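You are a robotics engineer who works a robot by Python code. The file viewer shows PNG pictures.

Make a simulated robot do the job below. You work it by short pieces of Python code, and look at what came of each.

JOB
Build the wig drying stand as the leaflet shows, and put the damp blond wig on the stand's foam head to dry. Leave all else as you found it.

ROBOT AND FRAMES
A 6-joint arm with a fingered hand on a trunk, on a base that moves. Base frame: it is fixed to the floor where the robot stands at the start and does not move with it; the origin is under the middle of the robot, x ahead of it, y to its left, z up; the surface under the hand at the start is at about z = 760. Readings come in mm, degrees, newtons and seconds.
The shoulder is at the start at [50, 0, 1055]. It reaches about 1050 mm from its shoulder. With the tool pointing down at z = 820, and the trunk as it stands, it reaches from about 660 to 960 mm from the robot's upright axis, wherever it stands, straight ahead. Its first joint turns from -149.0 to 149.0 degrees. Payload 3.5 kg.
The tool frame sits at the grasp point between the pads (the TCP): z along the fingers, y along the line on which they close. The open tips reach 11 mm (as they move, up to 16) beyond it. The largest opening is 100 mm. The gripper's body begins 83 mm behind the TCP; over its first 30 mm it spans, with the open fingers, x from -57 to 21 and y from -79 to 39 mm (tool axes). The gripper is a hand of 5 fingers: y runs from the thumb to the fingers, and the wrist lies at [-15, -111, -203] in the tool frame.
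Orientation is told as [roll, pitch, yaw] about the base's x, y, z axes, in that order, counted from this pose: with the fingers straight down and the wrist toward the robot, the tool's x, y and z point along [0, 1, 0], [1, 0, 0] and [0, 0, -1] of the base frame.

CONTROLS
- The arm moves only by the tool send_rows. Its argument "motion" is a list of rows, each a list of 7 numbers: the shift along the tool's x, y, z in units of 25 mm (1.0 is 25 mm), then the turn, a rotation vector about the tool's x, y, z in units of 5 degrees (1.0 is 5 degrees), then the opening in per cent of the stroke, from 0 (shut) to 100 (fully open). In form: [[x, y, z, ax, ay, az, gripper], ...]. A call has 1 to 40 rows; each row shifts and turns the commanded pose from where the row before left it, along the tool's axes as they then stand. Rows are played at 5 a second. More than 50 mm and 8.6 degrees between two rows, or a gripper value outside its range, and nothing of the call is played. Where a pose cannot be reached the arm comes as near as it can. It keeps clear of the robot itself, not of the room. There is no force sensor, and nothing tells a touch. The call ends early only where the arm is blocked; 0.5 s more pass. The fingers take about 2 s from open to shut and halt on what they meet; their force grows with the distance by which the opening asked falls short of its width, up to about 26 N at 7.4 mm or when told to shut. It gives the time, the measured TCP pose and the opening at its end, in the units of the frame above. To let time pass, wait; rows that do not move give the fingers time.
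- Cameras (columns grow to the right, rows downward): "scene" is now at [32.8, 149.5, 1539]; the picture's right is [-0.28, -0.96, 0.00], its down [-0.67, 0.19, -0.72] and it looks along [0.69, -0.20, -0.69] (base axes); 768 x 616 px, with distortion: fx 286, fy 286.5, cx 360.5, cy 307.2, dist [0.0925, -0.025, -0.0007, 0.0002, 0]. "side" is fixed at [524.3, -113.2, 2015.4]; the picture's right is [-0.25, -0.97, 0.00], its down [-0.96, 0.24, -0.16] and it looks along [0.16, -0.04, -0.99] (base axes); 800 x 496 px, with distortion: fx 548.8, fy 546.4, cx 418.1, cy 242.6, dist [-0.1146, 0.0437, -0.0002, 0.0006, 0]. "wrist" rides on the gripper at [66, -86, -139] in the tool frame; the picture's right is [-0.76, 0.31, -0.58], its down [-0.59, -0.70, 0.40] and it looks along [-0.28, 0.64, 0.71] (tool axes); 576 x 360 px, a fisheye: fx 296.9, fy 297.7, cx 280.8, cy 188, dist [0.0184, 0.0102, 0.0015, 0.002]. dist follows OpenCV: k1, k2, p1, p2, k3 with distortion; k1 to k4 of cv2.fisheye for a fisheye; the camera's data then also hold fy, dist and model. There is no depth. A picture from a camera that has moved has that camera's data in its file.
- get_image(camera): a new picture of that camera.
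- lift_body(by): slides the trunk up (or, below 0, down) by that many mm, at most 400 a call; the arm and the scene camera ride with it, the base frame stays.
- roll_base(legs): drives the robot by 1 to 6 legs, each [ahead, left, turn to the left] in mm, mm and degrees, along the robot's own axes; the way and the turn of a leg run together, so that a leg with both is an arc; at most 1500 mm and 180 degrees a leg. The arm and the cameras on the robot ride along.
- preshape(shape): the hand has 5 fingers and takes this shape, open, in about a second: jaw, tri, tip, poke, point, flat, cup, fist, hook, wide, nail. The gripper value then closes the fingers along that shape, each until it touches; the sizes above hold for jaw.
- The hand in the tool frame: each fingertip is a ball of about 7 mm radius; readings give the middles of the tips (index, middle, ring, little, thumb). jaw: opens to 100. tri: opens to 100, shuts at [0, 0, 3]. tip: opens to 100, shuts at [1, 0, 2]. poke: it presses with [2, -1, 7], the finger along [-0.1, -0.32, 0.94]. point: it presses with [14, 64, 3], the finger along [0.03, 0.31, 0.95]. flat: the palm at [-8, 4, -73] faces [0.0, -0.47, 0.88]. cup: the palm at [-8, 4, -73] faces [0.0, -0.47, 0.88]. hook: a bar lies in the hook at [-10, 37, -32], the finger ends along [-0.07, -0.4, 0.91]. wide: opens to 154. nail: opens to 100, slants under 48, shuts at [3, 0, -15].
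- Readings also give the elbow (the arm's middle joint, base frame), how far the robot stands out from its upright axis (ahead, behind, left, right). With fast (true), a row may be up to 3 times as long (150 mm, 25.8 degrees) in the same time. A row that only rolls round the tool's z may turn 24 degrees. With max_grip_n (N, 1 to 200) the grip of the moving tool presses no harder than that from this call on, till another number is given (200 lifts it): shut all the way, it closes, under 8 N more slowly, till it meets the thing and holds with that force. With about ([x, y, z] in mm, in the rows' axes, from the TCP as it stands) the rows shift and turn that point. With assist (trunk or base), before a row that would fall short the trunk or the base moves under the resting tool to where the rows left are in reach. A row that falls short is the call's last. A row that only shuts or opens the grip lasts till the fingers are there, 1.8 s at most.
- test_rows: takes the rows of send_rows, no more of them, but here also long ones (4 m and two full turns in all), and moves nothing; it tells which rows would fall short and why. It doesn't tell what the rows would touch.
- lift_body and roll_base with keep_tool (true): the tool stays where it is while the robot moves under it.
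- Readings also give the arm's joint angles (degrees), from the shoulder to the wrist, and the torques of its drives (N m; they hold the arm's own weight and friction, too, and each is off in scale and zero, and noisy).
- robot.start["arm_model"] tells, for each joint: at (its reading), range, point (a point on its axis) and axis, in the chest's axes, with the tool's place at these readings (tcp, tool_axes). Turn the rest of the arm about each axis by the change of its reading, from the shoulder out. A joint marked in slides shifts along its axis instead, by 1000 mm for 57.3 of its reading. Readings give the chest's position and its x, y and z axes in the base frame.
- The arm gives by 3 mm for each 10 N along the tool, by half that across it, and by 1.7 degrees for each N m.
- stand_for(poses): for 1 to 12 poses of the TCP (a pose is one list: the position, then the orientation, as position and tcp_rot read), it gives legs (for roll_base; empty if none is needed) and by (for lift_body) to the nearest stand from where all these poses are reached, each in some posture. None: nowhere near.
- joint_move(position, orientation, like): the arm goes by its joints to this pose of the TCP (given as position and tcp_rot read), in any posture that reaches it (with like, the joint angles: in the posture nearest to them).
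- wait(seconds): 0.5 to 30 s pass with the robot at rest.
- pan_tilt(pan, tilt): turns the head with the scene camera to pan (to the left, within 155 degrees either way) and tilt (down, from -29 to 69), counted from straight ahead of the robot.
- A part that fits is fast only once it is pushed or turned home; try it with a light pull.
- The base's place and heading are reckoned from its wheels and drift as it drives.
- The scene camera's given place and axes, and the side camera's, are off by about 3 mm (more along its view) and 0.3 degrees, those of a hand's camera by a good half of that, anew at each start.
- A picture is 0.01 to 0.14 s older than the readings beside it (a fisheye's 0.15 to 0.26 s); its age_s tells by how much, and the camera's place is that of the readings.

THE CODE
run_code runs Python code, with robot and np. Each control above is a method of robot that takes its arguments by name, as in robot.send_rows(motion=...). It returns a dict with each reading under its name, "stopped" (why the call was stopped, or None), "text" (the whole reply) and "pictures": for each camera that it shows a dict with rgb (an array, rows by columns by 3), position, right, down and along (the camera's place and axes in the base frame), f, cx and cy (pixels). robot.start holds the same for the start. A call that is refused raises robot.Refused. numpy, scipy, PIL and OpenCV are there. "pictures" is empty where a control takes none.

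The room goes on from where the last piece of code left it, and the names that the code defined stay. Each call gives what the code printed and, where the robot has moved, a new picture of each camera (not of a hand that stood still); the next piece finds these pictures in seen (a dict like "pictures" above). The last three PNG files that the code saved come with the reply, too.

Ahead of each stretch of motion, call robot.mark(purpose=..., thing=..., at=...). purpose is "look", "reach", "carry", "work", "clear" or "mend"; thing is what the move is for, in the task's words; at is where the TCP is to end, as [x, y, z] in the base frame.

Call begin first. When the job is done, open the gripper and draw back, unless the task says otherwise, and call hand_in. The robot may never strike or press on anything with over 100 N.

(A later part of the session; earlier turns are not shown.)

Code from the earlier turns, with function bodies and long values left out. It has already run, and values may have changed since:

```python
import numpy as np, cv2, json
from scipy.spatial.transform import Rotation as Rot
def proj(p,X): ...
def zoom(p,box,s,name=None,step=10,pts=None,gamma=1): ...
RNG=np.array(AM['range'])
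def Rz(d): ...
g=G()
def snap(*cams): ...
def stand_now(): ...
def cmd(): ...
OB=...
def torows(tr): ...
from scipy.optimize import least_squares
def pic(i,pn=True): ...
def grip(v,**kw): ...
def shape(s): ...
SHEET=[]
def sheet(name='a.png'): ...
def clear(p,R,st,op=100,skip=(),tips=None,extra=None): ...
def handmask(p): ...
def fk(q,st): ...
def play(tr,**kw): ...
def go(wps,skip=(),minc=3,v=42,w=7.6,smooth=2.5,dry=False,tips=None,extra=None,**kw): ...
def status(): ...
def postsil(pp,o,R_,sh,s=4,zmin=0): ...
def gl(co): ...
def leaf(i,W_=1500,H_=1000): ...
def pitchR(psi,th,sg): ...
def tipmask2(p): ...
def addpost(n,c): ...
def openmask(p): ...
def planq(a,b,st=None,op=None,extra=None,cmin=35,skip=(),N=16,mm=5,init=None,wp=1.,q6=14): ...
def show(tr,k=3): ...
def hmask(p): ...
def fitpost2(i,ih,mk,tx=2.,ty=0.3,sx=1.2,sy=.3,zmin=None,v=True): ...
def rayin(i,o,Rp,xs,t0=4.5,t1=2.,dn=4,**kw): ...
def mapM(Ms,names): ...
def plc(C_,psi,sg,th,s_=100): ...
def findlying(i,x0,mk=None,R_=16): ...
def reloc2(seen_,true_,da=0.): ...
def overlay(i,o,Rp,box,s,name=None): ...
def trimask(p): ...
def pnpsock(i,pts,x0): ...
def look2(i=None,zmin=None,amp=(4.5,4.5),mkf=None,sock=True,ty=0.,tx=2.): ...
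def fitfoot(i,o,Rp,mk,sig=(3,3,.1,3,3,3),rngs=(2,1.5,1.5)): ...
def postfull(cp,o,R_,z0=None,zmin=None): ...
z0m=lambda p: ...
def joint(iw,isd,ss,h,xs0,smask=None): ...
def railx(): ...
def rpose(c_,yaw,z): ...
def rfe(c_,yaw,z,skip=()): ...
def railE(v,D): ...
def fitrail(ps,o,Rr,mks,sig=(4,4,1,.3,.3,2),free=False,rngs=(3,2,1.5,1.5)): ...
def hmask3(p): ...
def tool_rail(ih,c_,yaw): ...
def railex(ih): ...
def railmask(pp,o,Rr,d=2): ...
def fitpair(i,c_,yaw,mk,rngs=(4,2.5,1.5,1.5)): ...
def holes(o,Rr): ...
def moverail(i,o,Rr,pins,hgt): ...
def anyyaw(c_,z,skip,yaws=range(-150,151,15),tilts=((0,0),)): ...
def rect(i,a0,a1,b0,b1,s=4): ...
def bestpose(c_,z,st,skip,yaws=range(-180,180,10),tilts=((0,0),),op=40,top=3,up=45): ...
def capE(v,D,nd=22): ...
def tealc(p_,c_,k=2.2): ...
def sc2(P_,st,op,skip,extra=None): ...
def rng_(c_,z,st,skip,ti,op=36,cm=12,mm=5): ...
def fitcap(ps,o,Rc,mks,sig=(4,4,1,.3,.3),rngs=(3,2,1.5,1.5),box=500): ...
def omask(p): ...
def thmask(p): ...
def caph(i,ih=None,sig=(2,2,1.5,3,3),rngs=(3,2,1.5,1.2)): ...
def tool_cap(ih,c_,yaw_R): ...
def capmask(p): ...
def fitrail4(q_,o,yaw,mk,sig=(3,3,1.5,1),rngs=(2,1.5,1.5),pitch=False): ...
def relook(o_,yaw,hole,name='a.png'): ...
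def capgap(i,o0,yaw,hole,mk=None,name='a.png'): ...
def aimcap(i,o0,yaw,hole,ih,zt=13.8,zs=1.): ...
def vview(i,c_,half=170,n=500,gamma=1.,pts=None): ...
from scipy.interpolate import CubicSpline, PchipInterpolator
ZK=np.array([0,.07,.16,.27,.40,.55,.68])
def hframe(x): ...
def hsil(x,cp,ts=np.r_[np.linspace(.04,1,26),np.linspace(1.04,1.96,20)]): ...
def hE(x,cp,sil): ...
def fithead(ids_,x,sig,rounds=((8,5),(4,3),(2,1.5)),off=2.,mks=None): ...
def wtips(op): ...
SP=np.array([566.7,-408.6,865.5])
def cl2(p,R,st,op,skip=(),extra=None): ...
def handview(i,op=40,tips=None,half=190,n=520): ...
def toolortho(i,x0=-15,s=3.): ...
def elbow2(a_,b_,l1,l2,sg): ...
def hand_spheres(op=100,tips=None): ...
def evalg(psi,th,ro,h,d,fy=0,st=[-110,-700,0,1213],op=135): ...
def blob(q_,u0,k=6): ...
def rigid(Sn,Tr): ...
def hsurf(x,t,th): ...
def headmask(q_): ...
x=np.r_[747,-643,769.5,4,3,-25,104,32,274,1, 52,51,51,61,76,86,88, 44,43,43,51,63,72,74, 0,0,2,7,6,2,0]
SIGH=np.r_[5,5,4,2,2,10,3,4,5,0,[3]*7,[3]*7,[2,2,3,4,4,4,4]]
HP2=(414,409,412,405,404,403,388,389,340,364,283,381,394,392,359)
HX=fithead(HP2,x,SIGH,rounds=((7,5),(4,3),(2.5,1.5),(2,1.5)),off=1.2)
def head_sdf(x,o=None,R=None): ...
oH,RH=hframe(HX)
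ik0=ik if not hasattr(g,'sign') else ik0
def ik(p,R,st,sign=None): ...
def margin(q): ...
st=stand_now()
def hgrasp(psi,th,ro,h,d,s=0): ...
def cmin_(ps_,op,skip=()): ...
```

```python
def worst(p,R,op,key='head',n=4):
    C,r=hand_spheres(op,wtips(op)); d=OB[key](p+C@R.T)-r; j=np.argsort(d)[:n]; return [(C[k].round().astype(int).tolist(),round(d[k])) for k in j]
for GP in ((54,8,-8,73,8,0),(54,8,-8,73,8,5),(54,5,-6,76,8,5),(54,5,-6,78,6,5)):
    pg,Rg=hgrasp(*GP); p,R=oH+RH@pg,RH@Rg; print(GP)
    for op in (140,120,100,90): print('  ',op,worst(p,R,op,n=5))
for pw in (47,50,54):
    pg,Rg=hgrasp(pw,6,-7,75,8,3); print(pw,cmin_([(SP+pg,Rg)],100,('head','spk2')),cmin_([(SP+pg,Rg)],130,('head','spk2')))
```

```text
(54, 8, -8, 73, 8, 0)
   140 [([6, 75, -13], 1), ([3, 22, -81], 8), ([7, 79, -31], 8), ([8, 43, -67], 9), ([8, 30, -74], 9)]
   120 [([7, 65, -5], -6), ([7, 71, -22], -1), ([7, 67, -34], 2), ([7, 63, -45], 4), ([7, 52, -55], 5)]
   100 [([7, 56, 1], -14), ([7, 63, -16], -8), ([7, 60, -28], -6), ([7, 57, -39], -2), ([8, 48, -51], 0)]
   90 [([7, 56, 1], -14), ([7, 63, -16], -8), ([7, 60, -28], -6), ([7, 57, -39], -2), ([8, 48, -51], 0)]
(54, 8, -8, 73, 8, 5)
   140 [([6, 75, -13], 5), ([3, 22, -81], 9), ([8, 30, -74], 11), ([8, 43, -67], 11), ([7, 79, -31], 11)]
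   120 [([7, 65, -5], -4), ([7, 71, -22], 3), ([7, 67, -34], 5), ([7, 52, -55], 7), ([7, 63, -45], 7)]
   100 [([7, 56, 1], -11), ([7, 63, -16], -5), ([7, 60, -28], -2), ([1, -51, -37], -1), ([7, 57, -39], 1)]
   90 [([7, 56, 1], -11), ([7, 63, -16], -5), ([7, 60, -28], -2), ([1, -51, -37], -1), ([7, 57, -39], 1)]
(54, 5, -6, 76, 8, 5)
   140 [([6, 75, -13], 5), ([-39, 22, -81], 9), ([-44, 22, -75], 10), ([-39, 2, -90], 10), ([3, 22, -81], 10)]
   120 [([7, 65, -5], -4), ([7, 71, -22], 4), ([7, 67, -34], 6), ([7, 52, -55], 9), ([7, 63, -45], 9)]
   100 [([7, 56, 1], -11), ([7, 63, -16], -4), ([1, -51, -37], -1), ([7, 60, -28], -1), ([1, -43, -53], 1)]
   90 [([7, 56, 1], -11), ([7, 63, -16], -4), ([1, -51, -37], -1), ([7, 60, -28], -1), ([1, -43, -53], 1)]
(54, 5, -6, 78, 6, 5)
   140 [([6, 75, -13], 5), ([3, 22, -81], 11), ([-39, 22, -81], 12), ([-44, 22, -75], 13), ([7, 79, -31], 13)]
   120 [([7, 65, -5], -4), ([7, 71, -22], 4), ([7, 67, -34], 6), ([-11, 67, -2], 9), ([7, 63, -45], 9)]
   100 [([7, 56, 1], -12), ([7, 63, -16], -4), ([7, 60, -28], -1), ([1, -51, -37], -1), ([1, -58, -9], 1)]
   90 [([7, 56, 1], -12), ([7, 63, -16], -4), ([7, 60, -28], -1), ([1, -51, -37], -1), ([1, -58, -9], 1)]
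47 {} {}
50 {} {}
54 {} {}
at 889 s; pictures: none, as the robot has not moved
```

```python
GP=(54,7,-6,74,8,4); pg,Rg=hgrasp(*GP); GPp,GPR=oH+RH@pg,RH@Rg
def appr(b_): return GPp-GPR[:,2]*b_+GPR[:,1]*(b_*.12)+np.array([0,0,1.])*(max(0,b_-25)*.3),GPR
for b_ in (0,20,40,60,80,100,120): print(b_,cmin_([appr(b_)],142 if b_<120 else 154),round(margin(ik(*appr(b_),st,1)[0])),ik(*appr(b_),st,1)[0].round(0))
def planj(qa,qb,op,tips=None,extra=None,cmin=40,skip=(),N=20,mm=6,inits=((0,0),(10,0),(20,0),(10,-10))):
    S=np.linspace(0,1,N+2)[1:-1]; J=[0,1,3,4,5,6]; SC=np.array([1,1,.3,2,1.5,2.]); (pa,Ra),(pb,Rb)=fk(qa,st),fk(qb,st)
    ca,cb=clear(pa,Ra,st,op,skip,tips,extra),clear(pb,Rb,st,op,skip,tips,extra); ks=list(ca); ca=np.array([ca[k] for k in ks]); cb=np.array([cb[k] for k in ks]); ma,mb=margin(qa),margin(qb)
    def path(d,S=S):
        Q=qa+(qb-qa)*S[:,None]; Q[:,J]+=np.sin(np.pi*S[:,None]*np.arange(1,4))@(d.reshape(3,6)*SC); return Q
    def f(d):
        r=[]; Q=path(d); P_=[fk(q,st) for q in Q]
        for s,q,(p,R) in zip(S,Q,P_):
            c_=clear(p,R,st,op,skip,tips,extra); c_=np.array([c_[k] for k in ks]); tg=np.minimum(cmin,np.minimum(ca+.35*np.linalg.norm(p-pa),cb+.35*np.linalg.norm(p-pb)))
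            r+=list(np.clip(tg-c_,0,None)*.5); r.append(max(0,min(mm,ma+15*s,mb+15*(1-s))-margin(q))*2)
        X=np.array([pa]+[p for p,R in P_]+[pb])
        return np.r_[r,(np.diff(X,axis=0)*.012*np.sqrt(N/16)).ravel(),(np.diff(X,2,axis=0)*.03).ravel(),(d.reshape(3,6)*np.array([1,2,3])[:,None]*np.array([.05,.05,.05,.15,.08,.15])).ravel()]
    best=None; nv=N*(len(ks)+1)
    for i0 in inits:
        d=np.zeros(18); d[1]=i0[0]; d[2]=i0[1]; sol=least_squares(f,d,max_nfev=25,ftol=1e-3)
        if best is None or sol.cost<best.cost: best=sol
        if np.abs(best.fun[:nv]).max()<1.5: break
    print('planj cost %.1f viol %.1f'%(best.cost,np.abs(best.fun[:nv]).max()),best.x.round(0)); return path(best.x,np.linspace(0,1,401))
def jrows(Qd,gr,v=40,w=7.4,ramp=2.5):
    P_=[fk(q,st) for q in Qd]; ds=[max(np.linalg.norm(b_[0]-a_[0])/v,np.degrees(np.linalg.norm(Rot.from_matrix(a_[1].T@b_[1]).as_rotvec()))/w) for a_,b_ in zip(P_,P_[1:])]; s=np.r_[0,np.cumsum(ds)]; best=None
    for n in range(int(np.ceil(s[-1]+ramp)),int(np.ceil(s[-1]+ramp))+3):
        t=np.arange(1,2*n+1)/2; sp=np.minimum(1,np.minimum(t-.25,n-t+.25)/ramp); u=np.cumsum(sp); u=u/u[-1]*s[-1]; Q=np.array([np.interp(u,s,Qd[:,k]) for k in range(7)]).T; sc_=min(np.abs(Q[:,5]).min(),1.2)-.15*(n-s[-1])
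        if best is None or sc_>best[0]: best=(sc_,Q[1::2],np.abs(Q[:,5]).min())
    Q=best[1]; print('rows',len(Q),'min|q6| %.1f'%best[2],'margin %.1f'%min(margin(q) for q in Q)); return [(*fk(q,st),gr) for q in Q],Q
qa=ik(*cmd(),st,-1)[0]; qb=ik(*appr(120),st,1)[0]
Qd=planj(qa,qb,42); tr,Qs=jrows(Qd,42.)
for t_,q in zip(tr[::2],Qs[::2]): print(t_[0].round(),q.round(0),{k:round(v) for k,v in clear(t_[0],t_[1],st,42).items() if v<45})
print(robot.test_rows(motion=torows(tr[:40]))['text'])
```

```text
0 {'table2': 23, 'head': 6, 'postBR': 24} 20 [-10.  58.   0.  11.  41.  34.  50.]
20 {'table2': 22, 'head': 15, 'postBR': 24, 'tray2': 25} 19 [-10.  57.   0.  10.  39.  34.  52.]
40 {'head': 25, 'postBR': 26, 'tray2': 15} 18 [-9. 56.  0.  9. 38. 34. 53.]
60 {'tray2': 16} 18 [-8. 56.  0.  8. 36. 34. 55.]
80 {'tray2': 23, 'boxes2': 17} 18 [-7. 56.  0.  7. 34. 34. 56.]
100 {'boxes2': 15} 18 [-6. 56.  0.  6. 32. 33. 58.]
120 {'boxes2': 20} 17 [-5. 55.  0.  4. 30. 33. 59.]
planj cost 4.1 viol 0.8 [  4.  -2. -28.  -8.   7.  -1.  -1.   7.  -4.  -1.  -7.  -0.  -2.  -0.  -2.   0.   1.  -0.]
rows 19 min|q6| 1.0 margin 6.0
[ 623. -564.  995.] [ -24.   89.    0.   13.  -34. -104.  122.] {}
[ 596. -581.  993.] [-24.  89.   0.   9. -33. -94. 116.] {}
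[ 573. -609.  978.] [-21.  87.   0.   4. -31. -79. 107.] {}
[ 575. -640.  936.] [-15.  81.   0.   2. -27. -58.  99.] {'railR': 38}
[ 587. -649.  888.] [ -9.  73.   0.   1. -20. -36.  91.] {'railR': 41}
[ 594. -639.  862.] [ -7.  65.   0.   1. -12. -14.  85.] {'railR': 43}
[ 596. -630.  858.] [-7. 59.  0.  1. -2.  6. 79.] {'railR': 43}
[ 603. -640.  871.] [-7. 54.  0.  2. 10. 23. 72.] {}
[ 639. -688.  885.] [-6. 54.  0.  4. 25. 32. 63.] {'head': 39, 'tray2': 40, 'boxes2': 38}
[ 657. -713.  888.] [-5. 55.  0.  4. 30. 33. 59.] {'head': 41, 'tray2': 40, 'boxes2': 27}
every row is in reach
fingertips at the last pose, as now bent (base frame): [[693.0, -738.0, 896.0], [691.0, -740.0, 878.0], [629.0, -723.0, 868.0], [622.0, -729.0, 860.0], [664.0, -690.0, 885.0]]
at 889 s; pictures: scene, wrist, side
```

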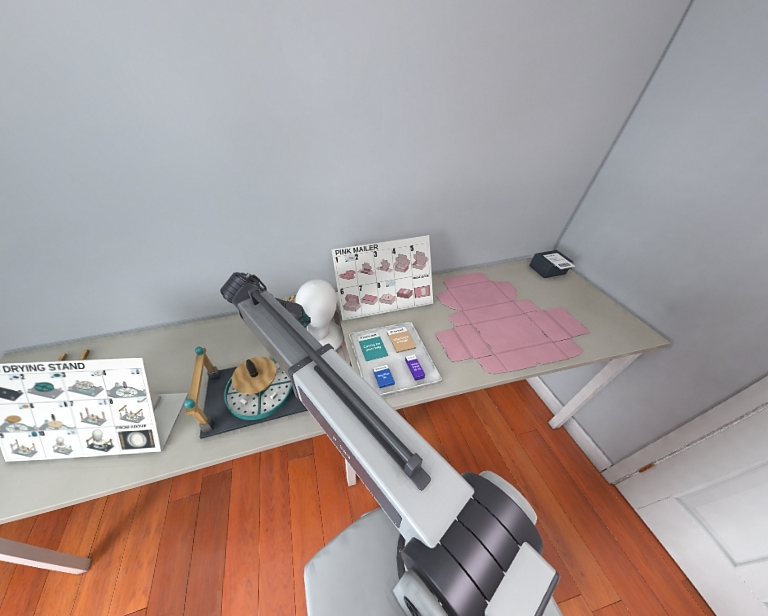

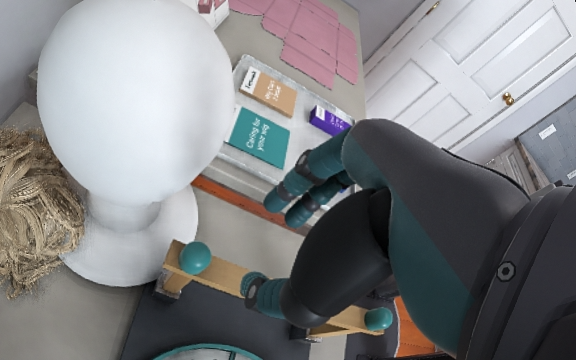

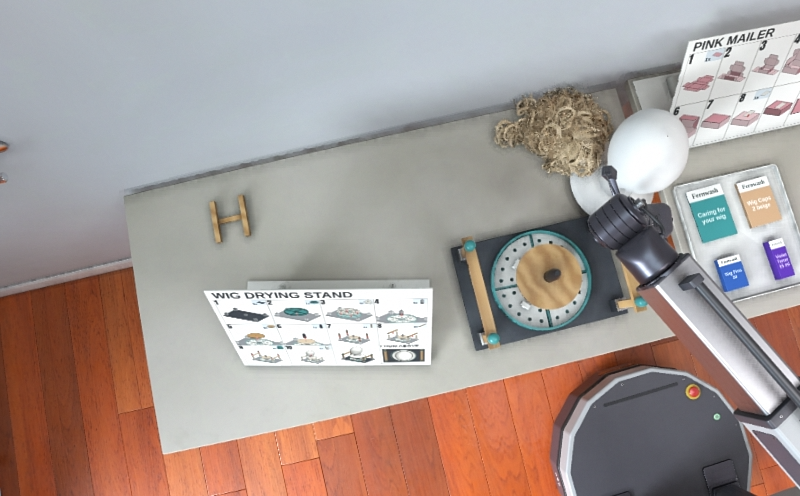

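```python
ext=[]; 
for s in np.linspace(0,1,7)[1:]: q=qb.copy(); q[4]=qb[4]*(1-s); q[6]=qb[6]+qb[4]*s*.8; ext.append((*fk(q,st),42.))
print(robot.test_rows(motion=torows(tr+ext))['text'])
```

```text
every row is in reach
fingertips at the last pose, as now bent (base frame): [[689.0, -668.0, 911.0], [688.0, -671.0, 893.0], [625.0, -672.0, 880.0], [620.0, -679.0, 870.0], [648.0, -630.0, 898.0]]
at 889 s; pictures: scene, wrist, side
```

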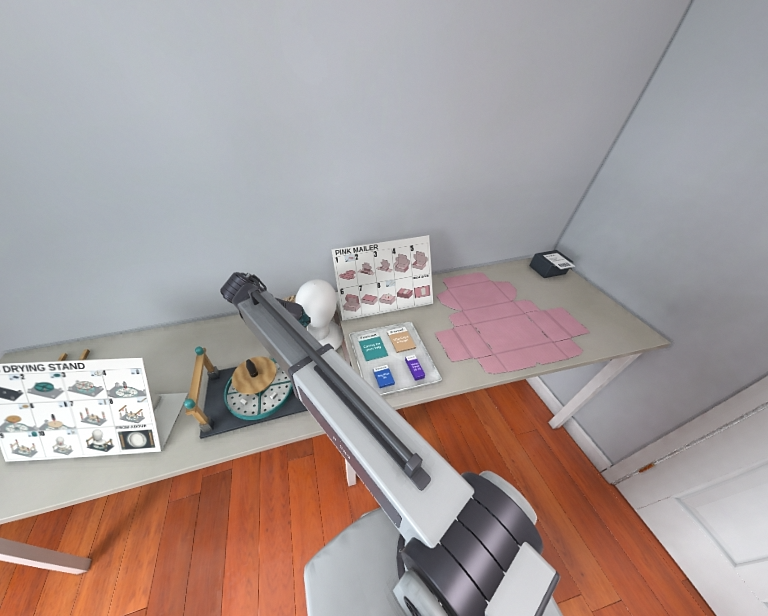

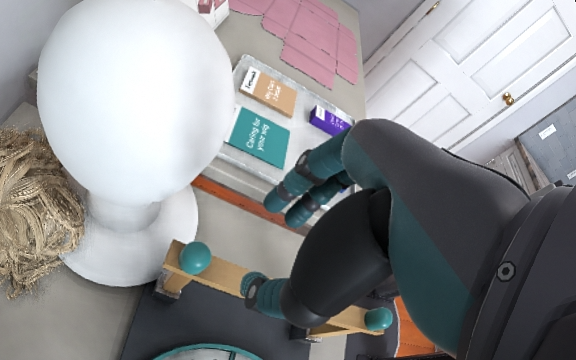

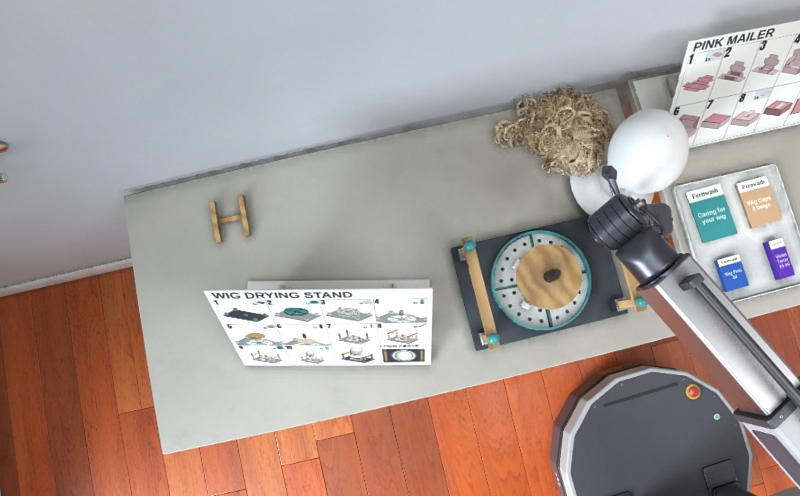

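```python
n=len(tr); tr2=[(t_[0],t_[1],float(np.interp(k,[n-7,n-1],[42,100]))) for k,t_ in enumerate(tr)]
print(min(min(clear(p,R,st,gr).values()) for p,R,gr in tr2))
robot.mark(purpose='reach',thing='foam head',at=GPp.tolist())
play(tr2); print(g.last['joint angles']); assert g.last['joint angles'][5]>0
g.sign=1; shape('wide')
ids=snap(); i=ids['wrist']; p_=pic(i)
zoom(p_,(0,0,576,360),2.6,'a.png',step=20,pts=proj(p_,hE(HX,np.array(p_['position']),hsil(HX,np.array(p_['position'])))[:,:3]))
```

```text
26.537163288980466
t 893.3 at [ 656.1 -713.2  886.6] err [-0.4 -0.6 -1.4] rerr [-0.15  0.03  0.31] w 79.0 F [-7.5 -0.8 -0.2] t6 0.04
[-4.9, 55.1, 0.0, 4.4, 29.6, 33.3, 60.0]
wide 152.0 [[6.1, 81.7, -19.1], [-10.3, 80.1, -13.4], [-27.0, 76.4, -13.7], [-47.4, 67.8, -32.8], [0.2, -84.7, -13.4]]
t 894.4 at [ 656.1 -713.   886.7] err [-0.4 -0.4 -1.3] rerr [-0.11 -0.06  0.22] w 152.0 F [-6.  -0.3  0.1] t6 -0.03
pics {'wrist': 417, 'side': 418, 'scene': 419}
at 894 s; pictures: scene, wrist, side, a.png
```

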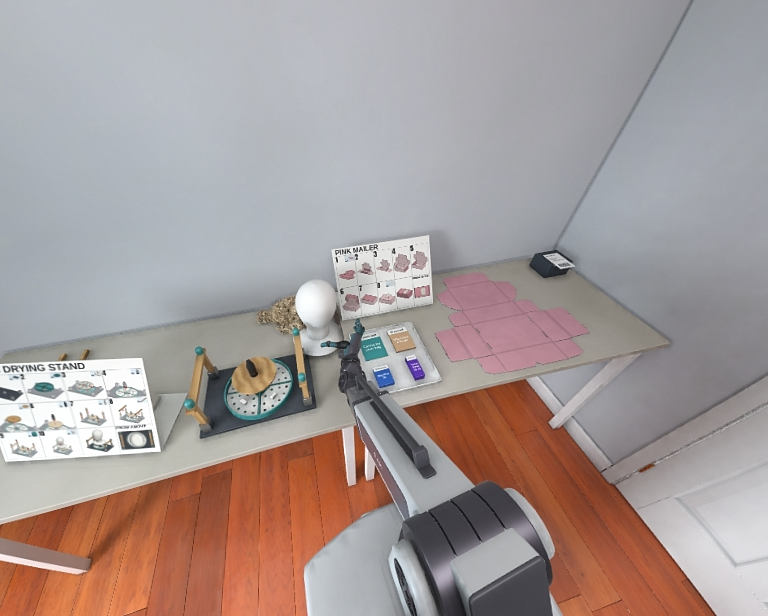

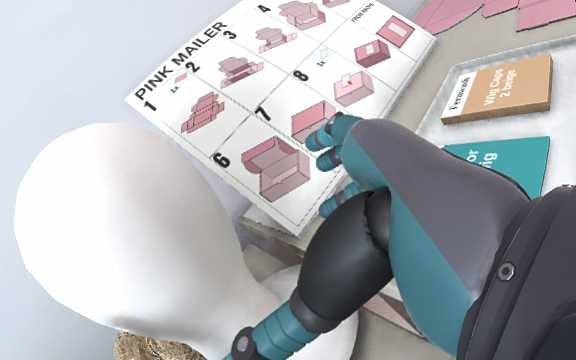

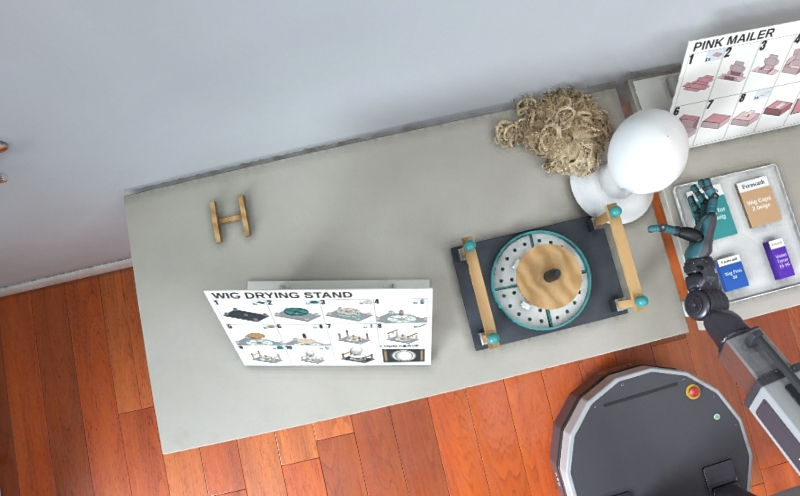

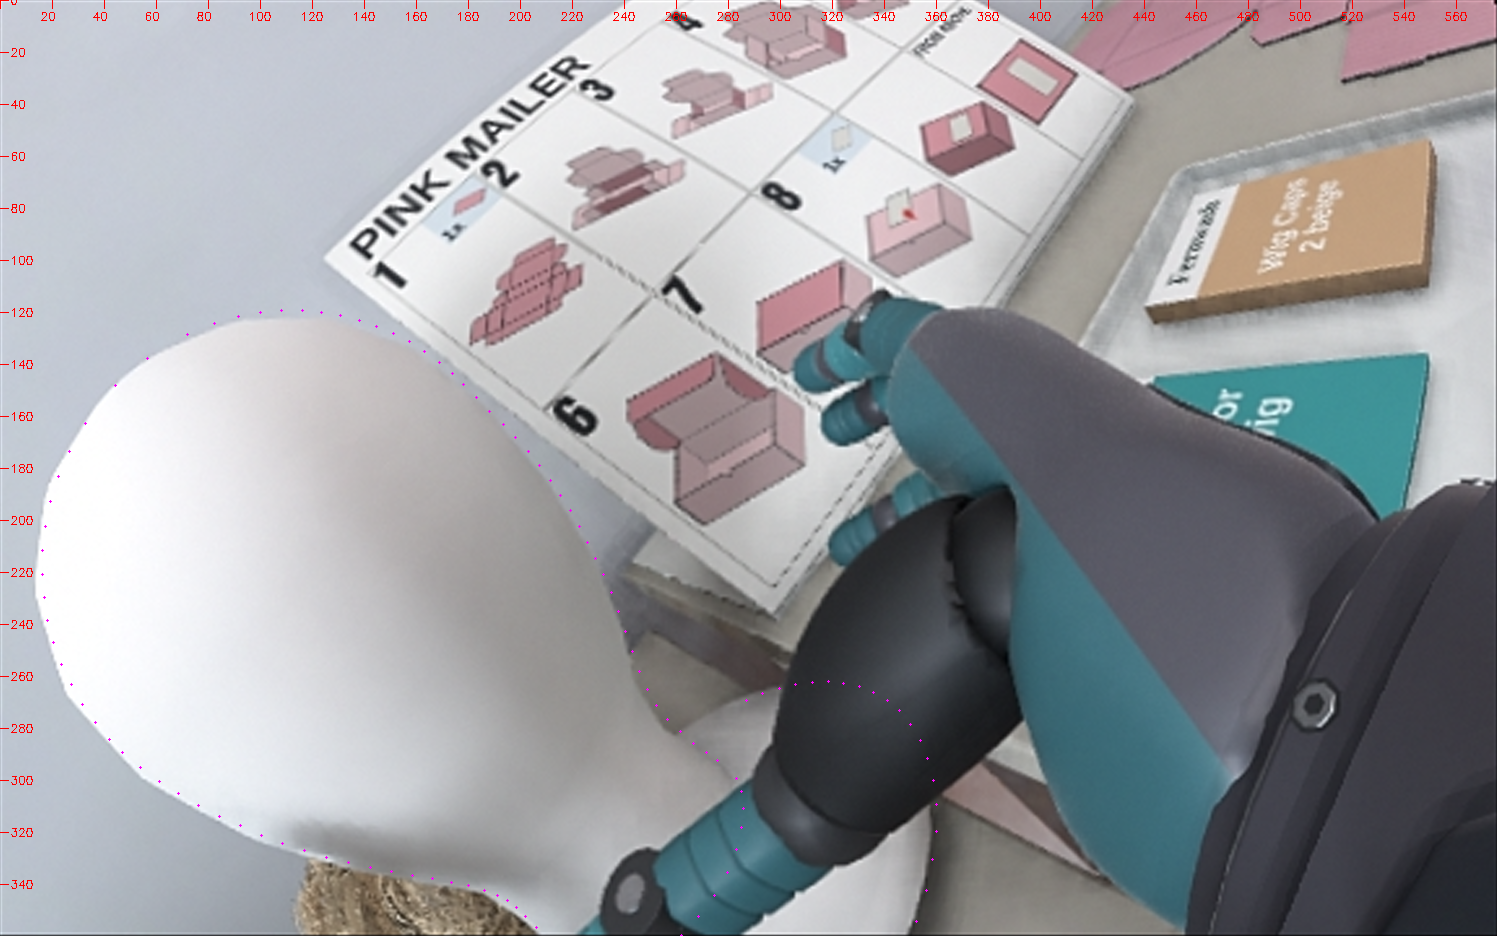

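```python
g.hold=1
W_=[(*appr(b_),gr,v_) for b_,gr,v_ in ((90,95,25),(60,93,25),(30,93,18),(0,93,10))]
go(W_,tips=wtips(143),minc=3); print(g.last['fingertips'])
ids=snap(); i=ids['wrist']; p_=pic(i)
zoom(p_,(0,0,576,360),2.6,'a.png',step=20,pts=proj(p_,hE(HX,np.array(p_['position']),hsil(HX,np.array(p_['position'])))[:,:3]))
SHEET.clear()
for k in ('side','scene'): q_=pic(ids[k]); SHEET.append(vview(ids[k],oH+[-30,-20,100],200,780,1,hE(HX,np.array(q_['position']),hsil(HX,np.array(q_['position'])))[:,:3]))
sheet('b.png')
```

```text
rows 11 margin 17.5 jump 2 qmin [-11.  55.   0.   5.  31.  33.  50.] qmax [-5. 58.  0. 11. 41. 34. 59.] {'table': 36, 'table2': 22, 'leaflet2': 38, 'head': 7, 'sockets': 29, 'postBR': 22, 'postFR': 37, 'railR': 28, 'capFR': 42, 'tray2': 14, 'boxes2': 15, 'capBR': 49}
t 896.7 at [ 754.3 -646.9  840.7] err [-2.3 -0.1 -2.7] rerr [-0.24 -0.02  0.11] w 143.3 F [-5.4 -0.7  0.2] t6 0.03
[[6.2, 77.3, -15.0], [-10.6, 78.5, -10.1], [-27.1, 79.3, -16.1], [-45.1, 71.9, -37.1], [0.9, -79.8, -11.4]]
pics {'wrist': 420, 'side': 421, 'scene': 422}
at 897 s; pictures: scene, wrist, side, a.png, b.png
```

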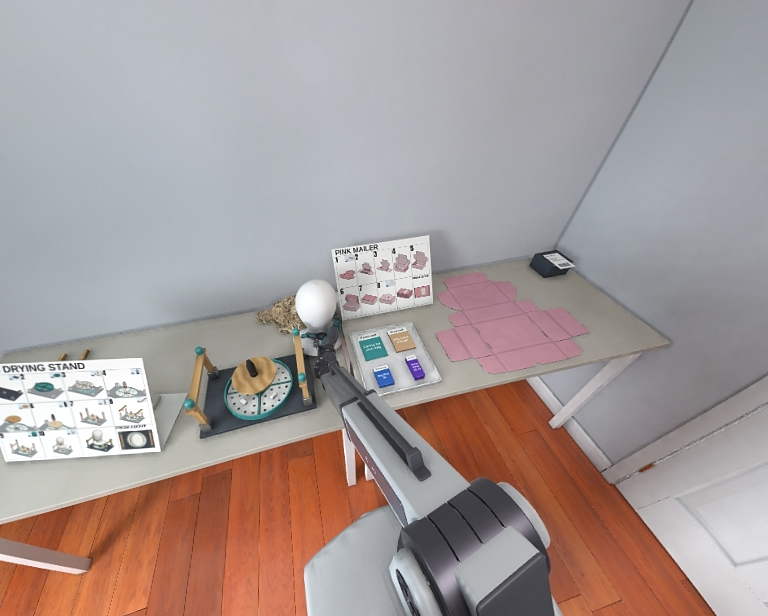

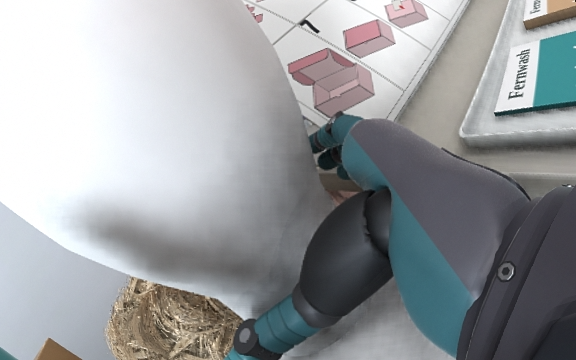

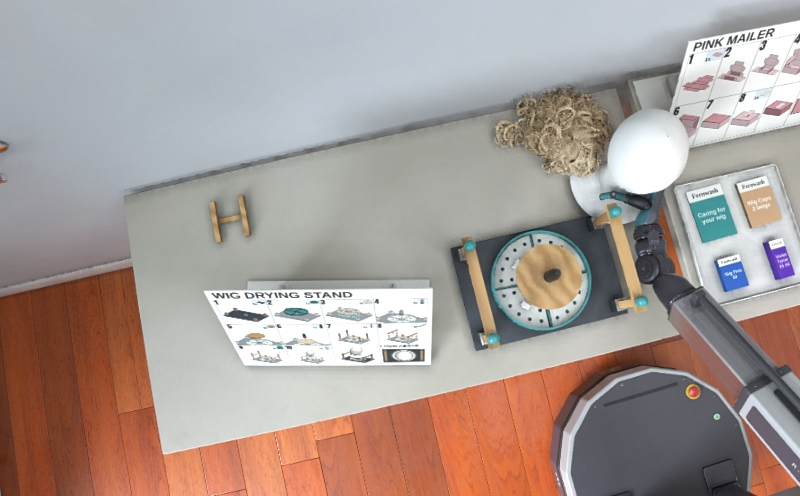

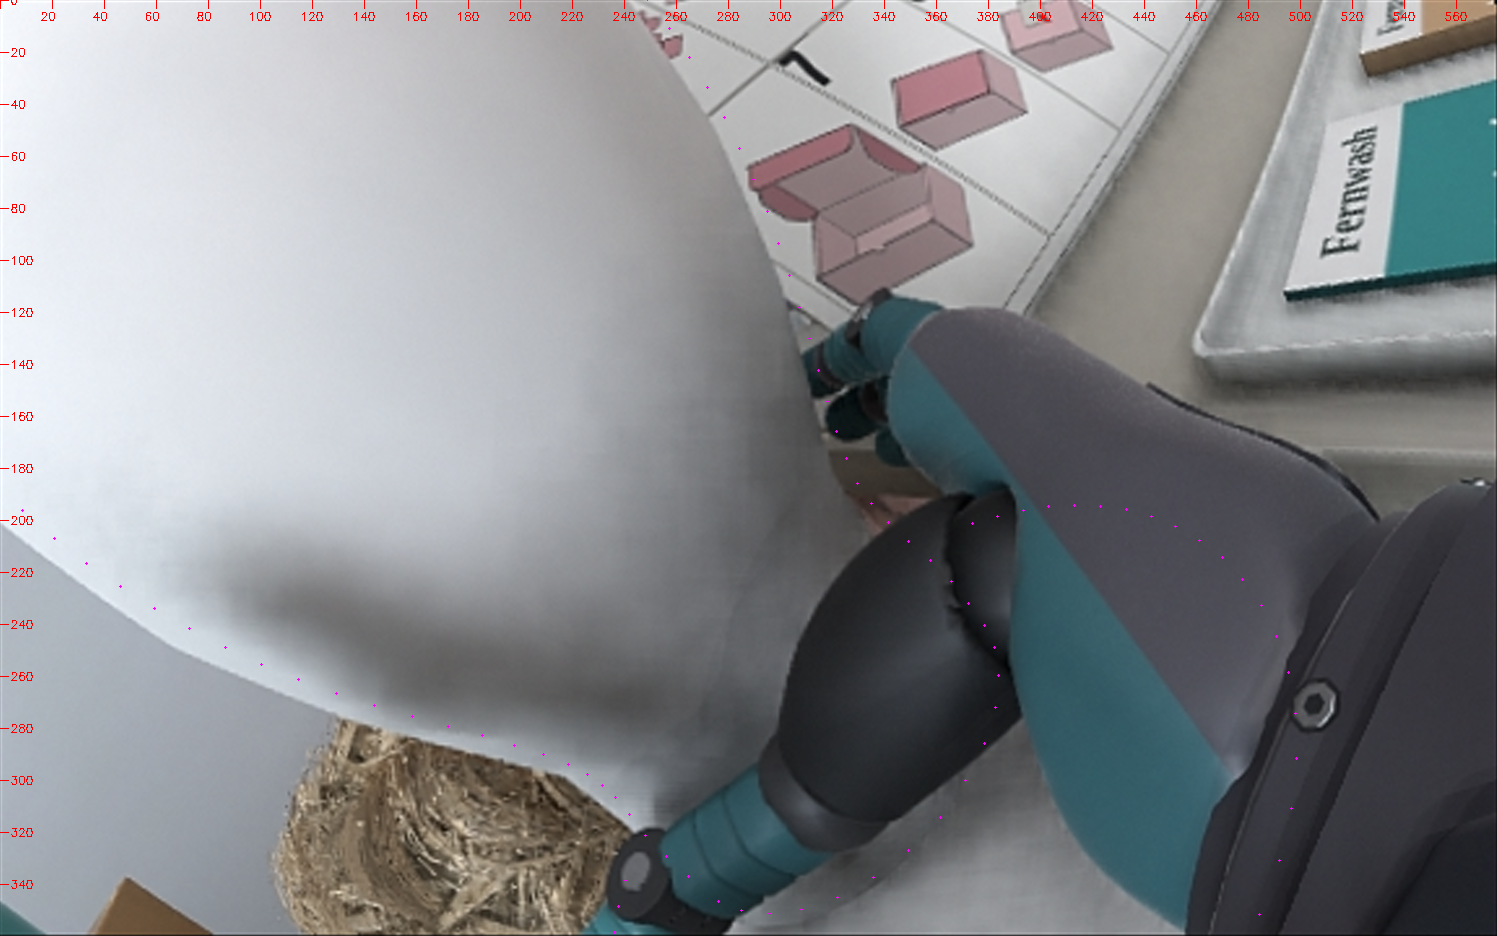

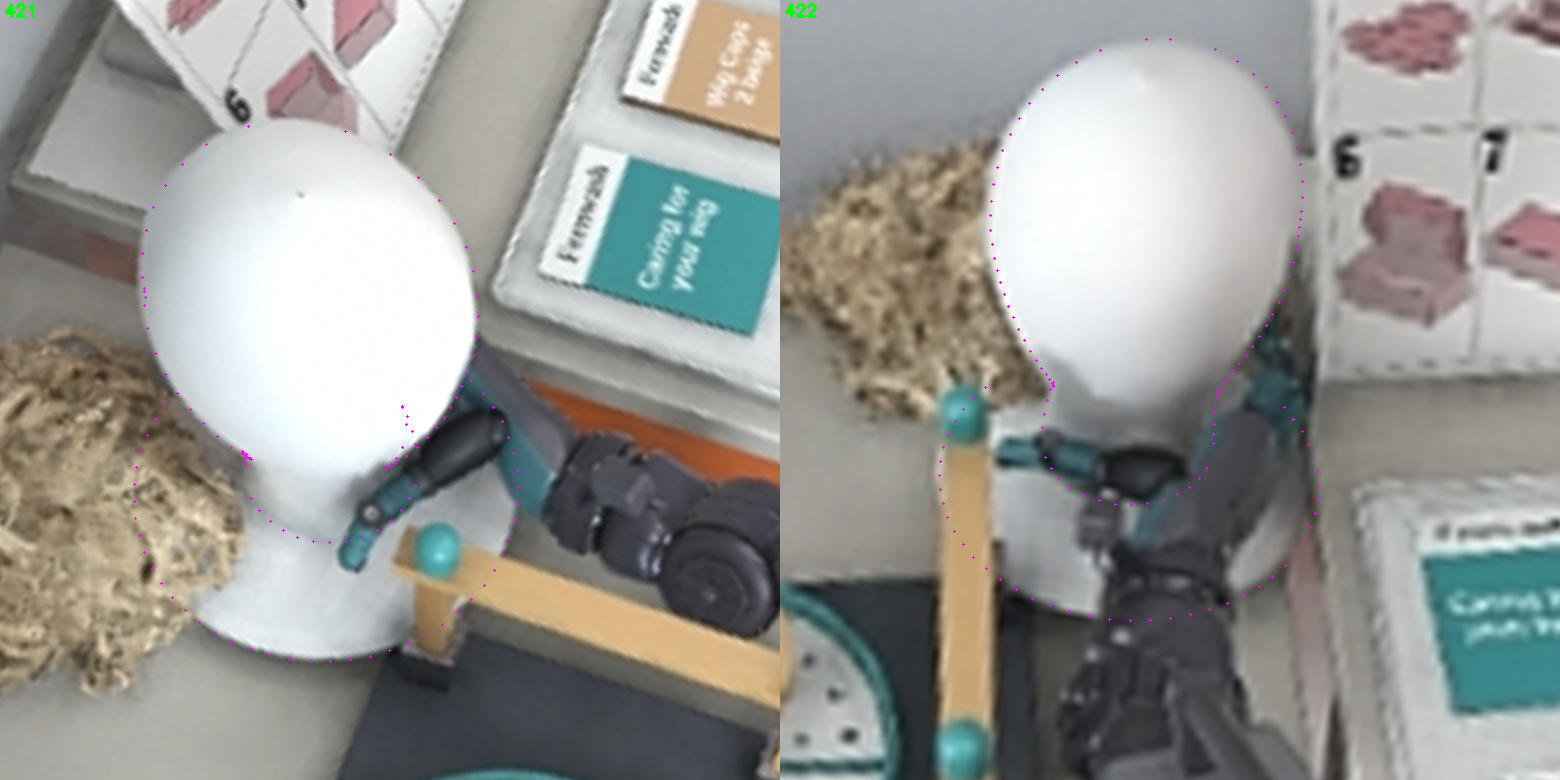

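```python
p,R=cmd(); p1=p+[1.5,2.5,2.]
play([(p1,R,80.),(p1,R,0.)]+[(p1,R,0.)]*3,max_grip_n=6); print(g.last['fingertips'])
ids=snap(); i=ids['wrist']; p_=pic(i)
def headviews(ids,x,c_=None,name='b.png',half=200):
    SHEET.clear()
    for k in ('side','scene'): q_=pic(ids[k]); SHEET.append(vview(ids[k],x[:3]+[-10,-10,110] if c_ is None else c_,half,780,1,hE(x,np.array(q_['position']),hsil(x,np.array(q_['position'])))[:,:3]))
    sheet(name)
headviews(ids,HX)
```

```text
t 900.2 at [ 755.5 -643.9  842.2] err [-2.6  0.3 -3.2] rerr [-0.47 -0.02  0.31] w 98.4 F [-3.8 -2.8  0.4] t6 0.05
[[6.5, 52.0, 1.1], [-11.4, 48.4, 3.9], [-27.1, 46.4, -0.4], [-43.3, 46.1, -17.3], [-0.5, -58.5, 0.9]]
pics {'wrist': 423, 'side': 424, 'scene': 425}
at 900 s; pictures: scene, wrist, side, b.png
```

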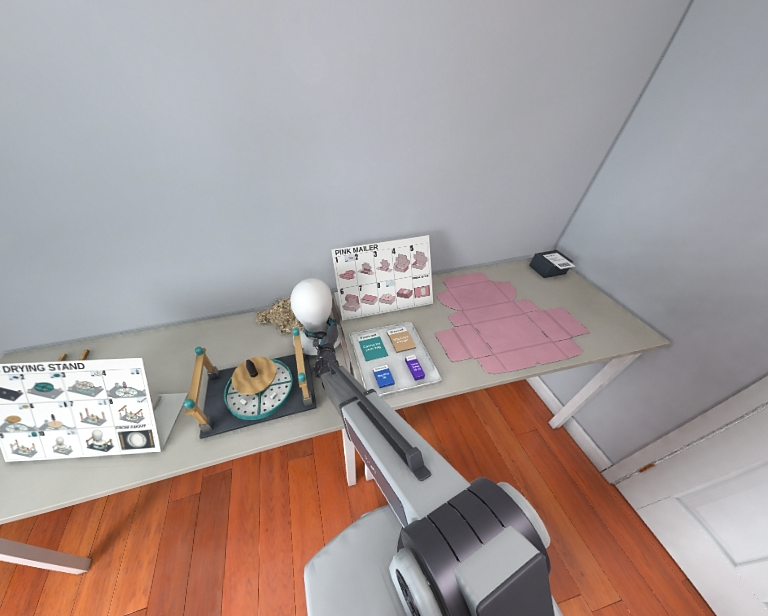

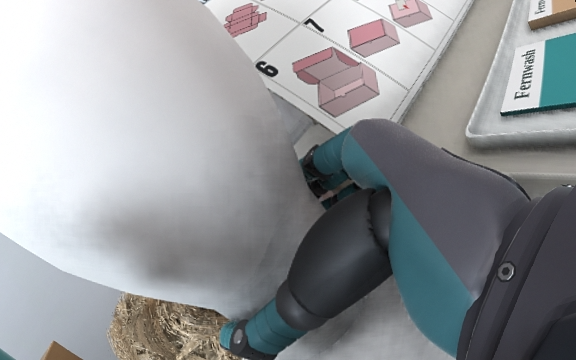

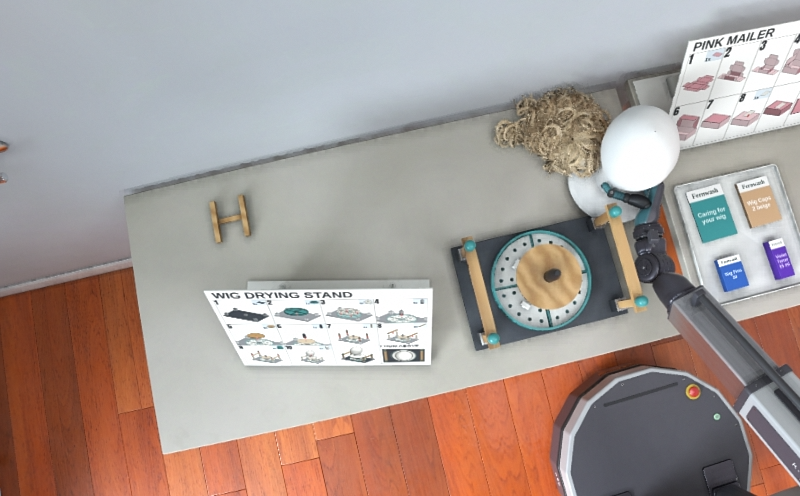

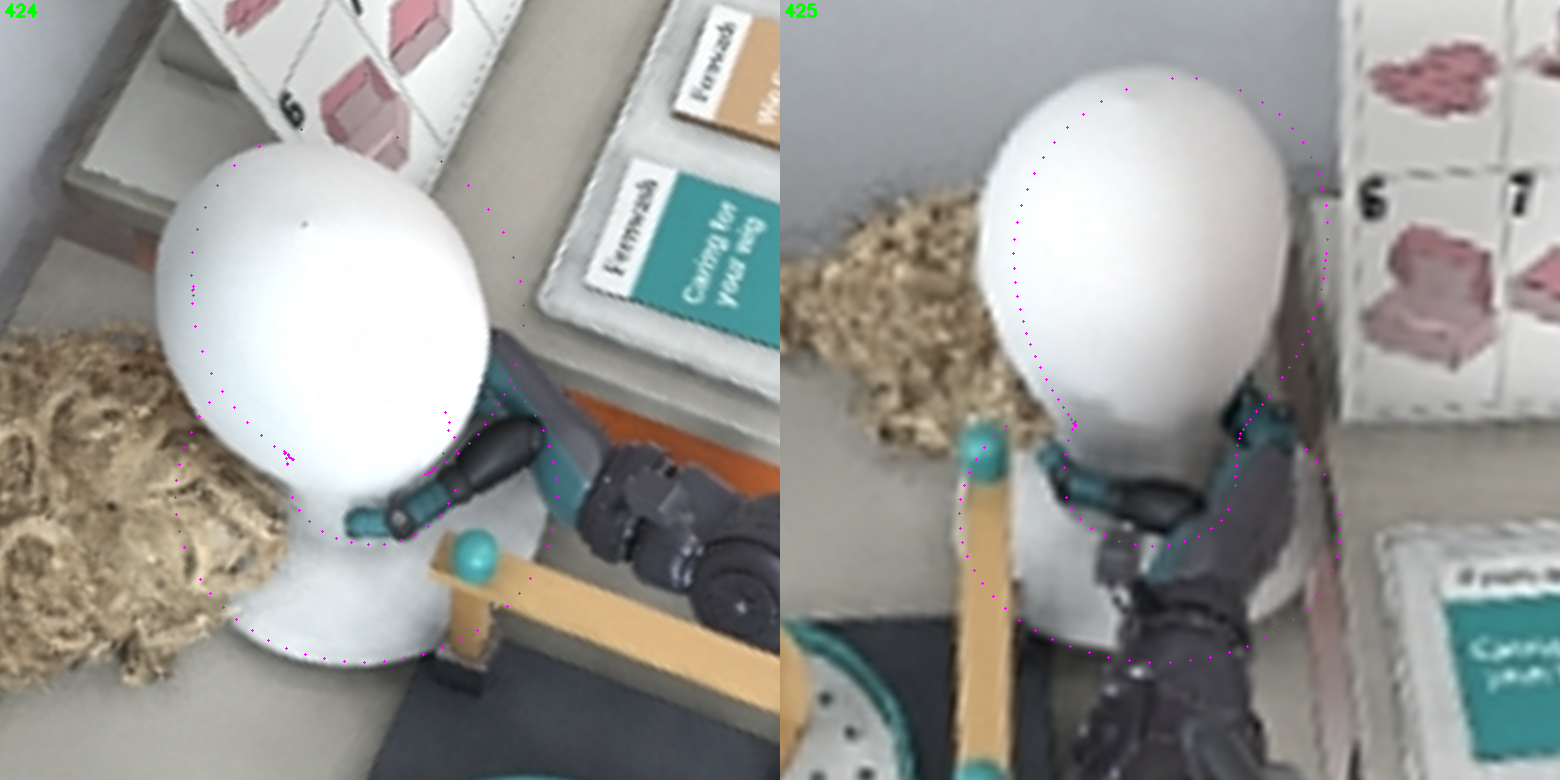

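```python
import inspect
print(np.round(HX,1)); print(SIGH)
print(status())
```

```text
[ 747.4 -643.6  770.3    3.5    2.3  -28.   105.    32.6  273.3    1.    46.5   42.2   47.8   66.8   80.8   87.9   87.7   46.3   46.2   43.4   51.6   64.1
   72.9   74.5   -6.2   -5.6    0.8   11.1   10.2    5.2    0.3]
[ 5  5  4  2  2 10  3  4  5  0  3  3  3  3  3  3  3  3  3  3  3  3  3  3  2  2  3  4  4  4  4]
t 900.2 at [ 755.5 -643.9  842.2] err [-2.6  0.3 -3.2] rerr [-0.47 -0.02  0.31] w 98.4 F [-3.8 -2.8  0.4] t6 0.05
None
at 900 s; pictures: none, as the robot has not moved
```

```python
ids=snap('side','scene','wrist'); print(ids)
sg=np.zeros(31); sg[:6]=[6,6,5,6,6,8]
x0_=HX.copy(); x0_[3]-=4; x0_[1]+=2
HX1=fithead([ids['side'],ids['scene']],x0_,sg,rounds=((10,6),(5,3),(2,1.5)))
headviews(ids,HX1)
```

```text
pics {'side': 426, 'scene': 427, 'wrist': 428}
{'side': 426, 'scene': 427, 'wrist': 428}
[ 750.64 -641.44  770.8    -0.94    4.88  -27.58  105.04   32.63  273.25    1.     46.54   42.24   47.77   66.79   80.81   87.86   87.71   46.33   46.2
   43.43   51.65   64.08   72.93   74.51   -6.23   -5.6     0.83   11.11   10.19    5.15    0.27] rms 0.53 n 196 
 sd [1.5 1.4 1.2 0.1 0.2 0.8] 
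 off [ 0.2 -1.2 -0.2  1.2]
at 900 s; pictures: b.png
```

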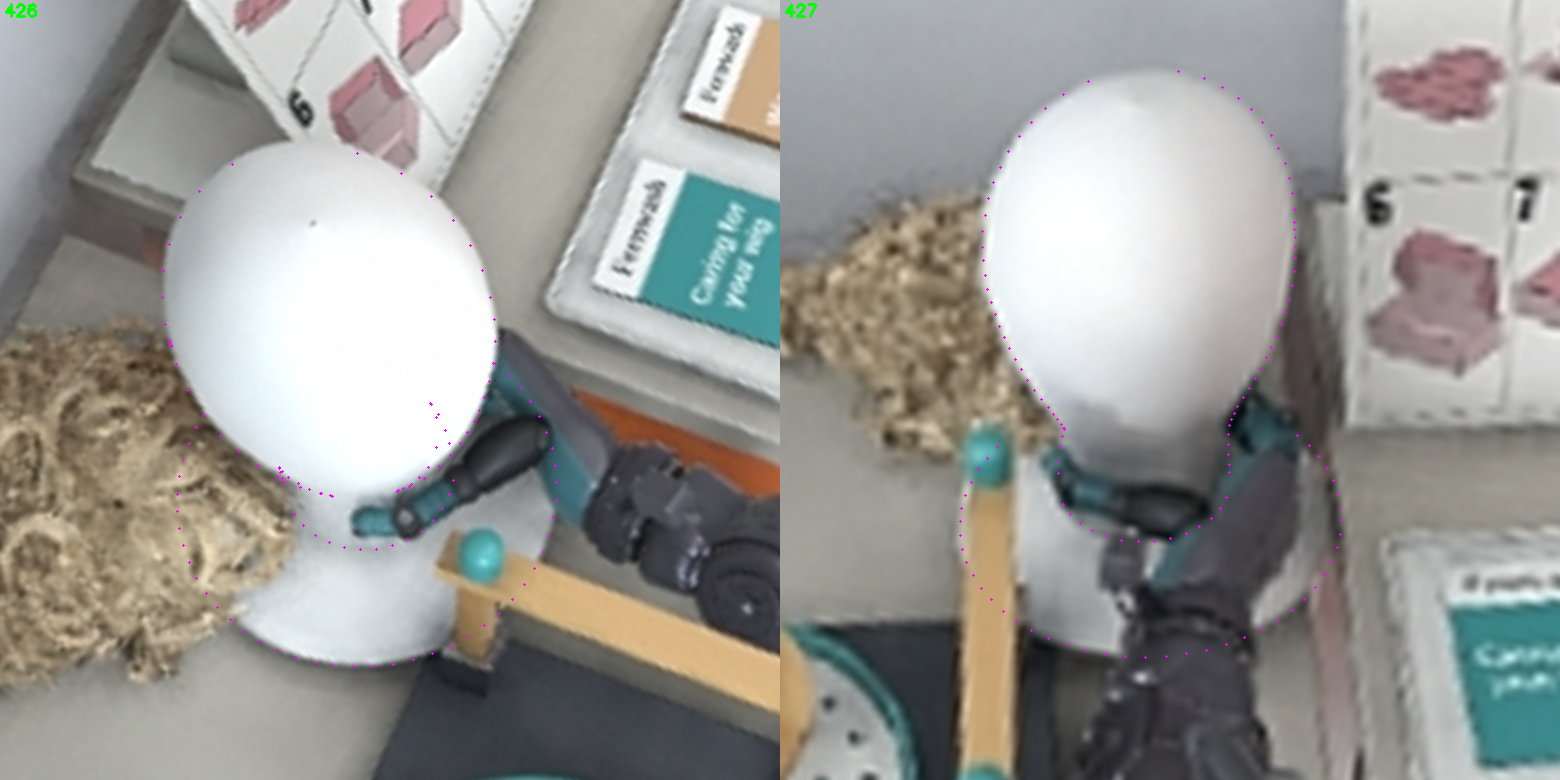

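```python
robot.mark(purpose='reach',thing='foam head',at=[755,-644,842])
r=grip(0,max_grip_n=15); status()
ids=snap('side','scene','wrist')
HX2=fithead([ids['side'],ids['scene']],HX1,sg,rounds=((8,5),(4,3),(2,1.5)))
headviews(ids,HX2)
print(r['text'][:900])
```

```text
t 900.9 at [ 755.2 -643.7  842.5] err [-2.9  0.5 -2.9] rerr [-0.33 -0.06  0.41] w 94.8 F [-3.8 -2.7  0.8] t6 0.07
  tips [[4.8, 51.4, 1.0], [-10.5, 47.8, 3.6], [-27.9, 45.3, -0.6], [-43.3, 46.1, -17.3], [-0.2, -57.7, 1.9]]
t 900.9 at [ 755.2 -643.7  842.5] err [-2.9  0.5 -2.9] rerr [-0.33 -0.06  0.41] w 94.8 F [-3.8 -2.7  0.8] t6 0.07
pics {'side': 429, 'scene': 430, 'wrist': 431}
[ 751.24 -641.53  770.07   -1.13    4.91  -27.55  105.04   32.63  273.25    1.     46.54   42.24   47.77   66.79   80.81   87.86   87.71   46.33   46.2
   43.43   51.65   64.08   72.93   74.51   -6.23   -5.6     0.83   11.11   10.19    5.15    0.27] rms 0.52 n 195 
 sd [1.5 1.4 1.2 0.1 0.1 0.8] 
 off [-0.  -1.3  0.   1.3]
time_s: 900.9
position: [772.8, -642.4, 842.5]
tcp_rot: [82.4, -2.1, -60.5]
gripper_width: 94.8
shape: wide
fingertips: [[4.8, 51.4, 1.0], [-10.5, 47.8, 3.6], [-27.9, 45.3, -0.6], [-43.3, 46.1, -17.3], [-0.2, -57.7, 1.9]]
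joint angles: [-10.7, 57.4, 0.0, 11.0, 40.3, 34.1, 50.6]
joint torques: [-2.2, 16.22, 2.33, -14.69, -0.5, 0.59, -0.13]
elbow: [459.3, -667.4, 905.4]
joints allow a turn about the tool's z of: [30.0, -280.0]
trunk travel left (down, up): [-709.0, 1.0]
robot x, y, heading: [-60.4, -787.3, 3.0]
stands out: [873.0, 334.0, 310.0, 310.0]
chest position: [-59.2, -782.7, 1212.8]
chest axes: [[0.9988, 0.0491, 0.0006], [-0.0491, 0.9988, -0.0006], [-0.0006, 0.0006, 1.0]]
head pan, tilt: [-16.1, 43.9]
at 901 s; pictures: scene, wrist, side, b.png
```

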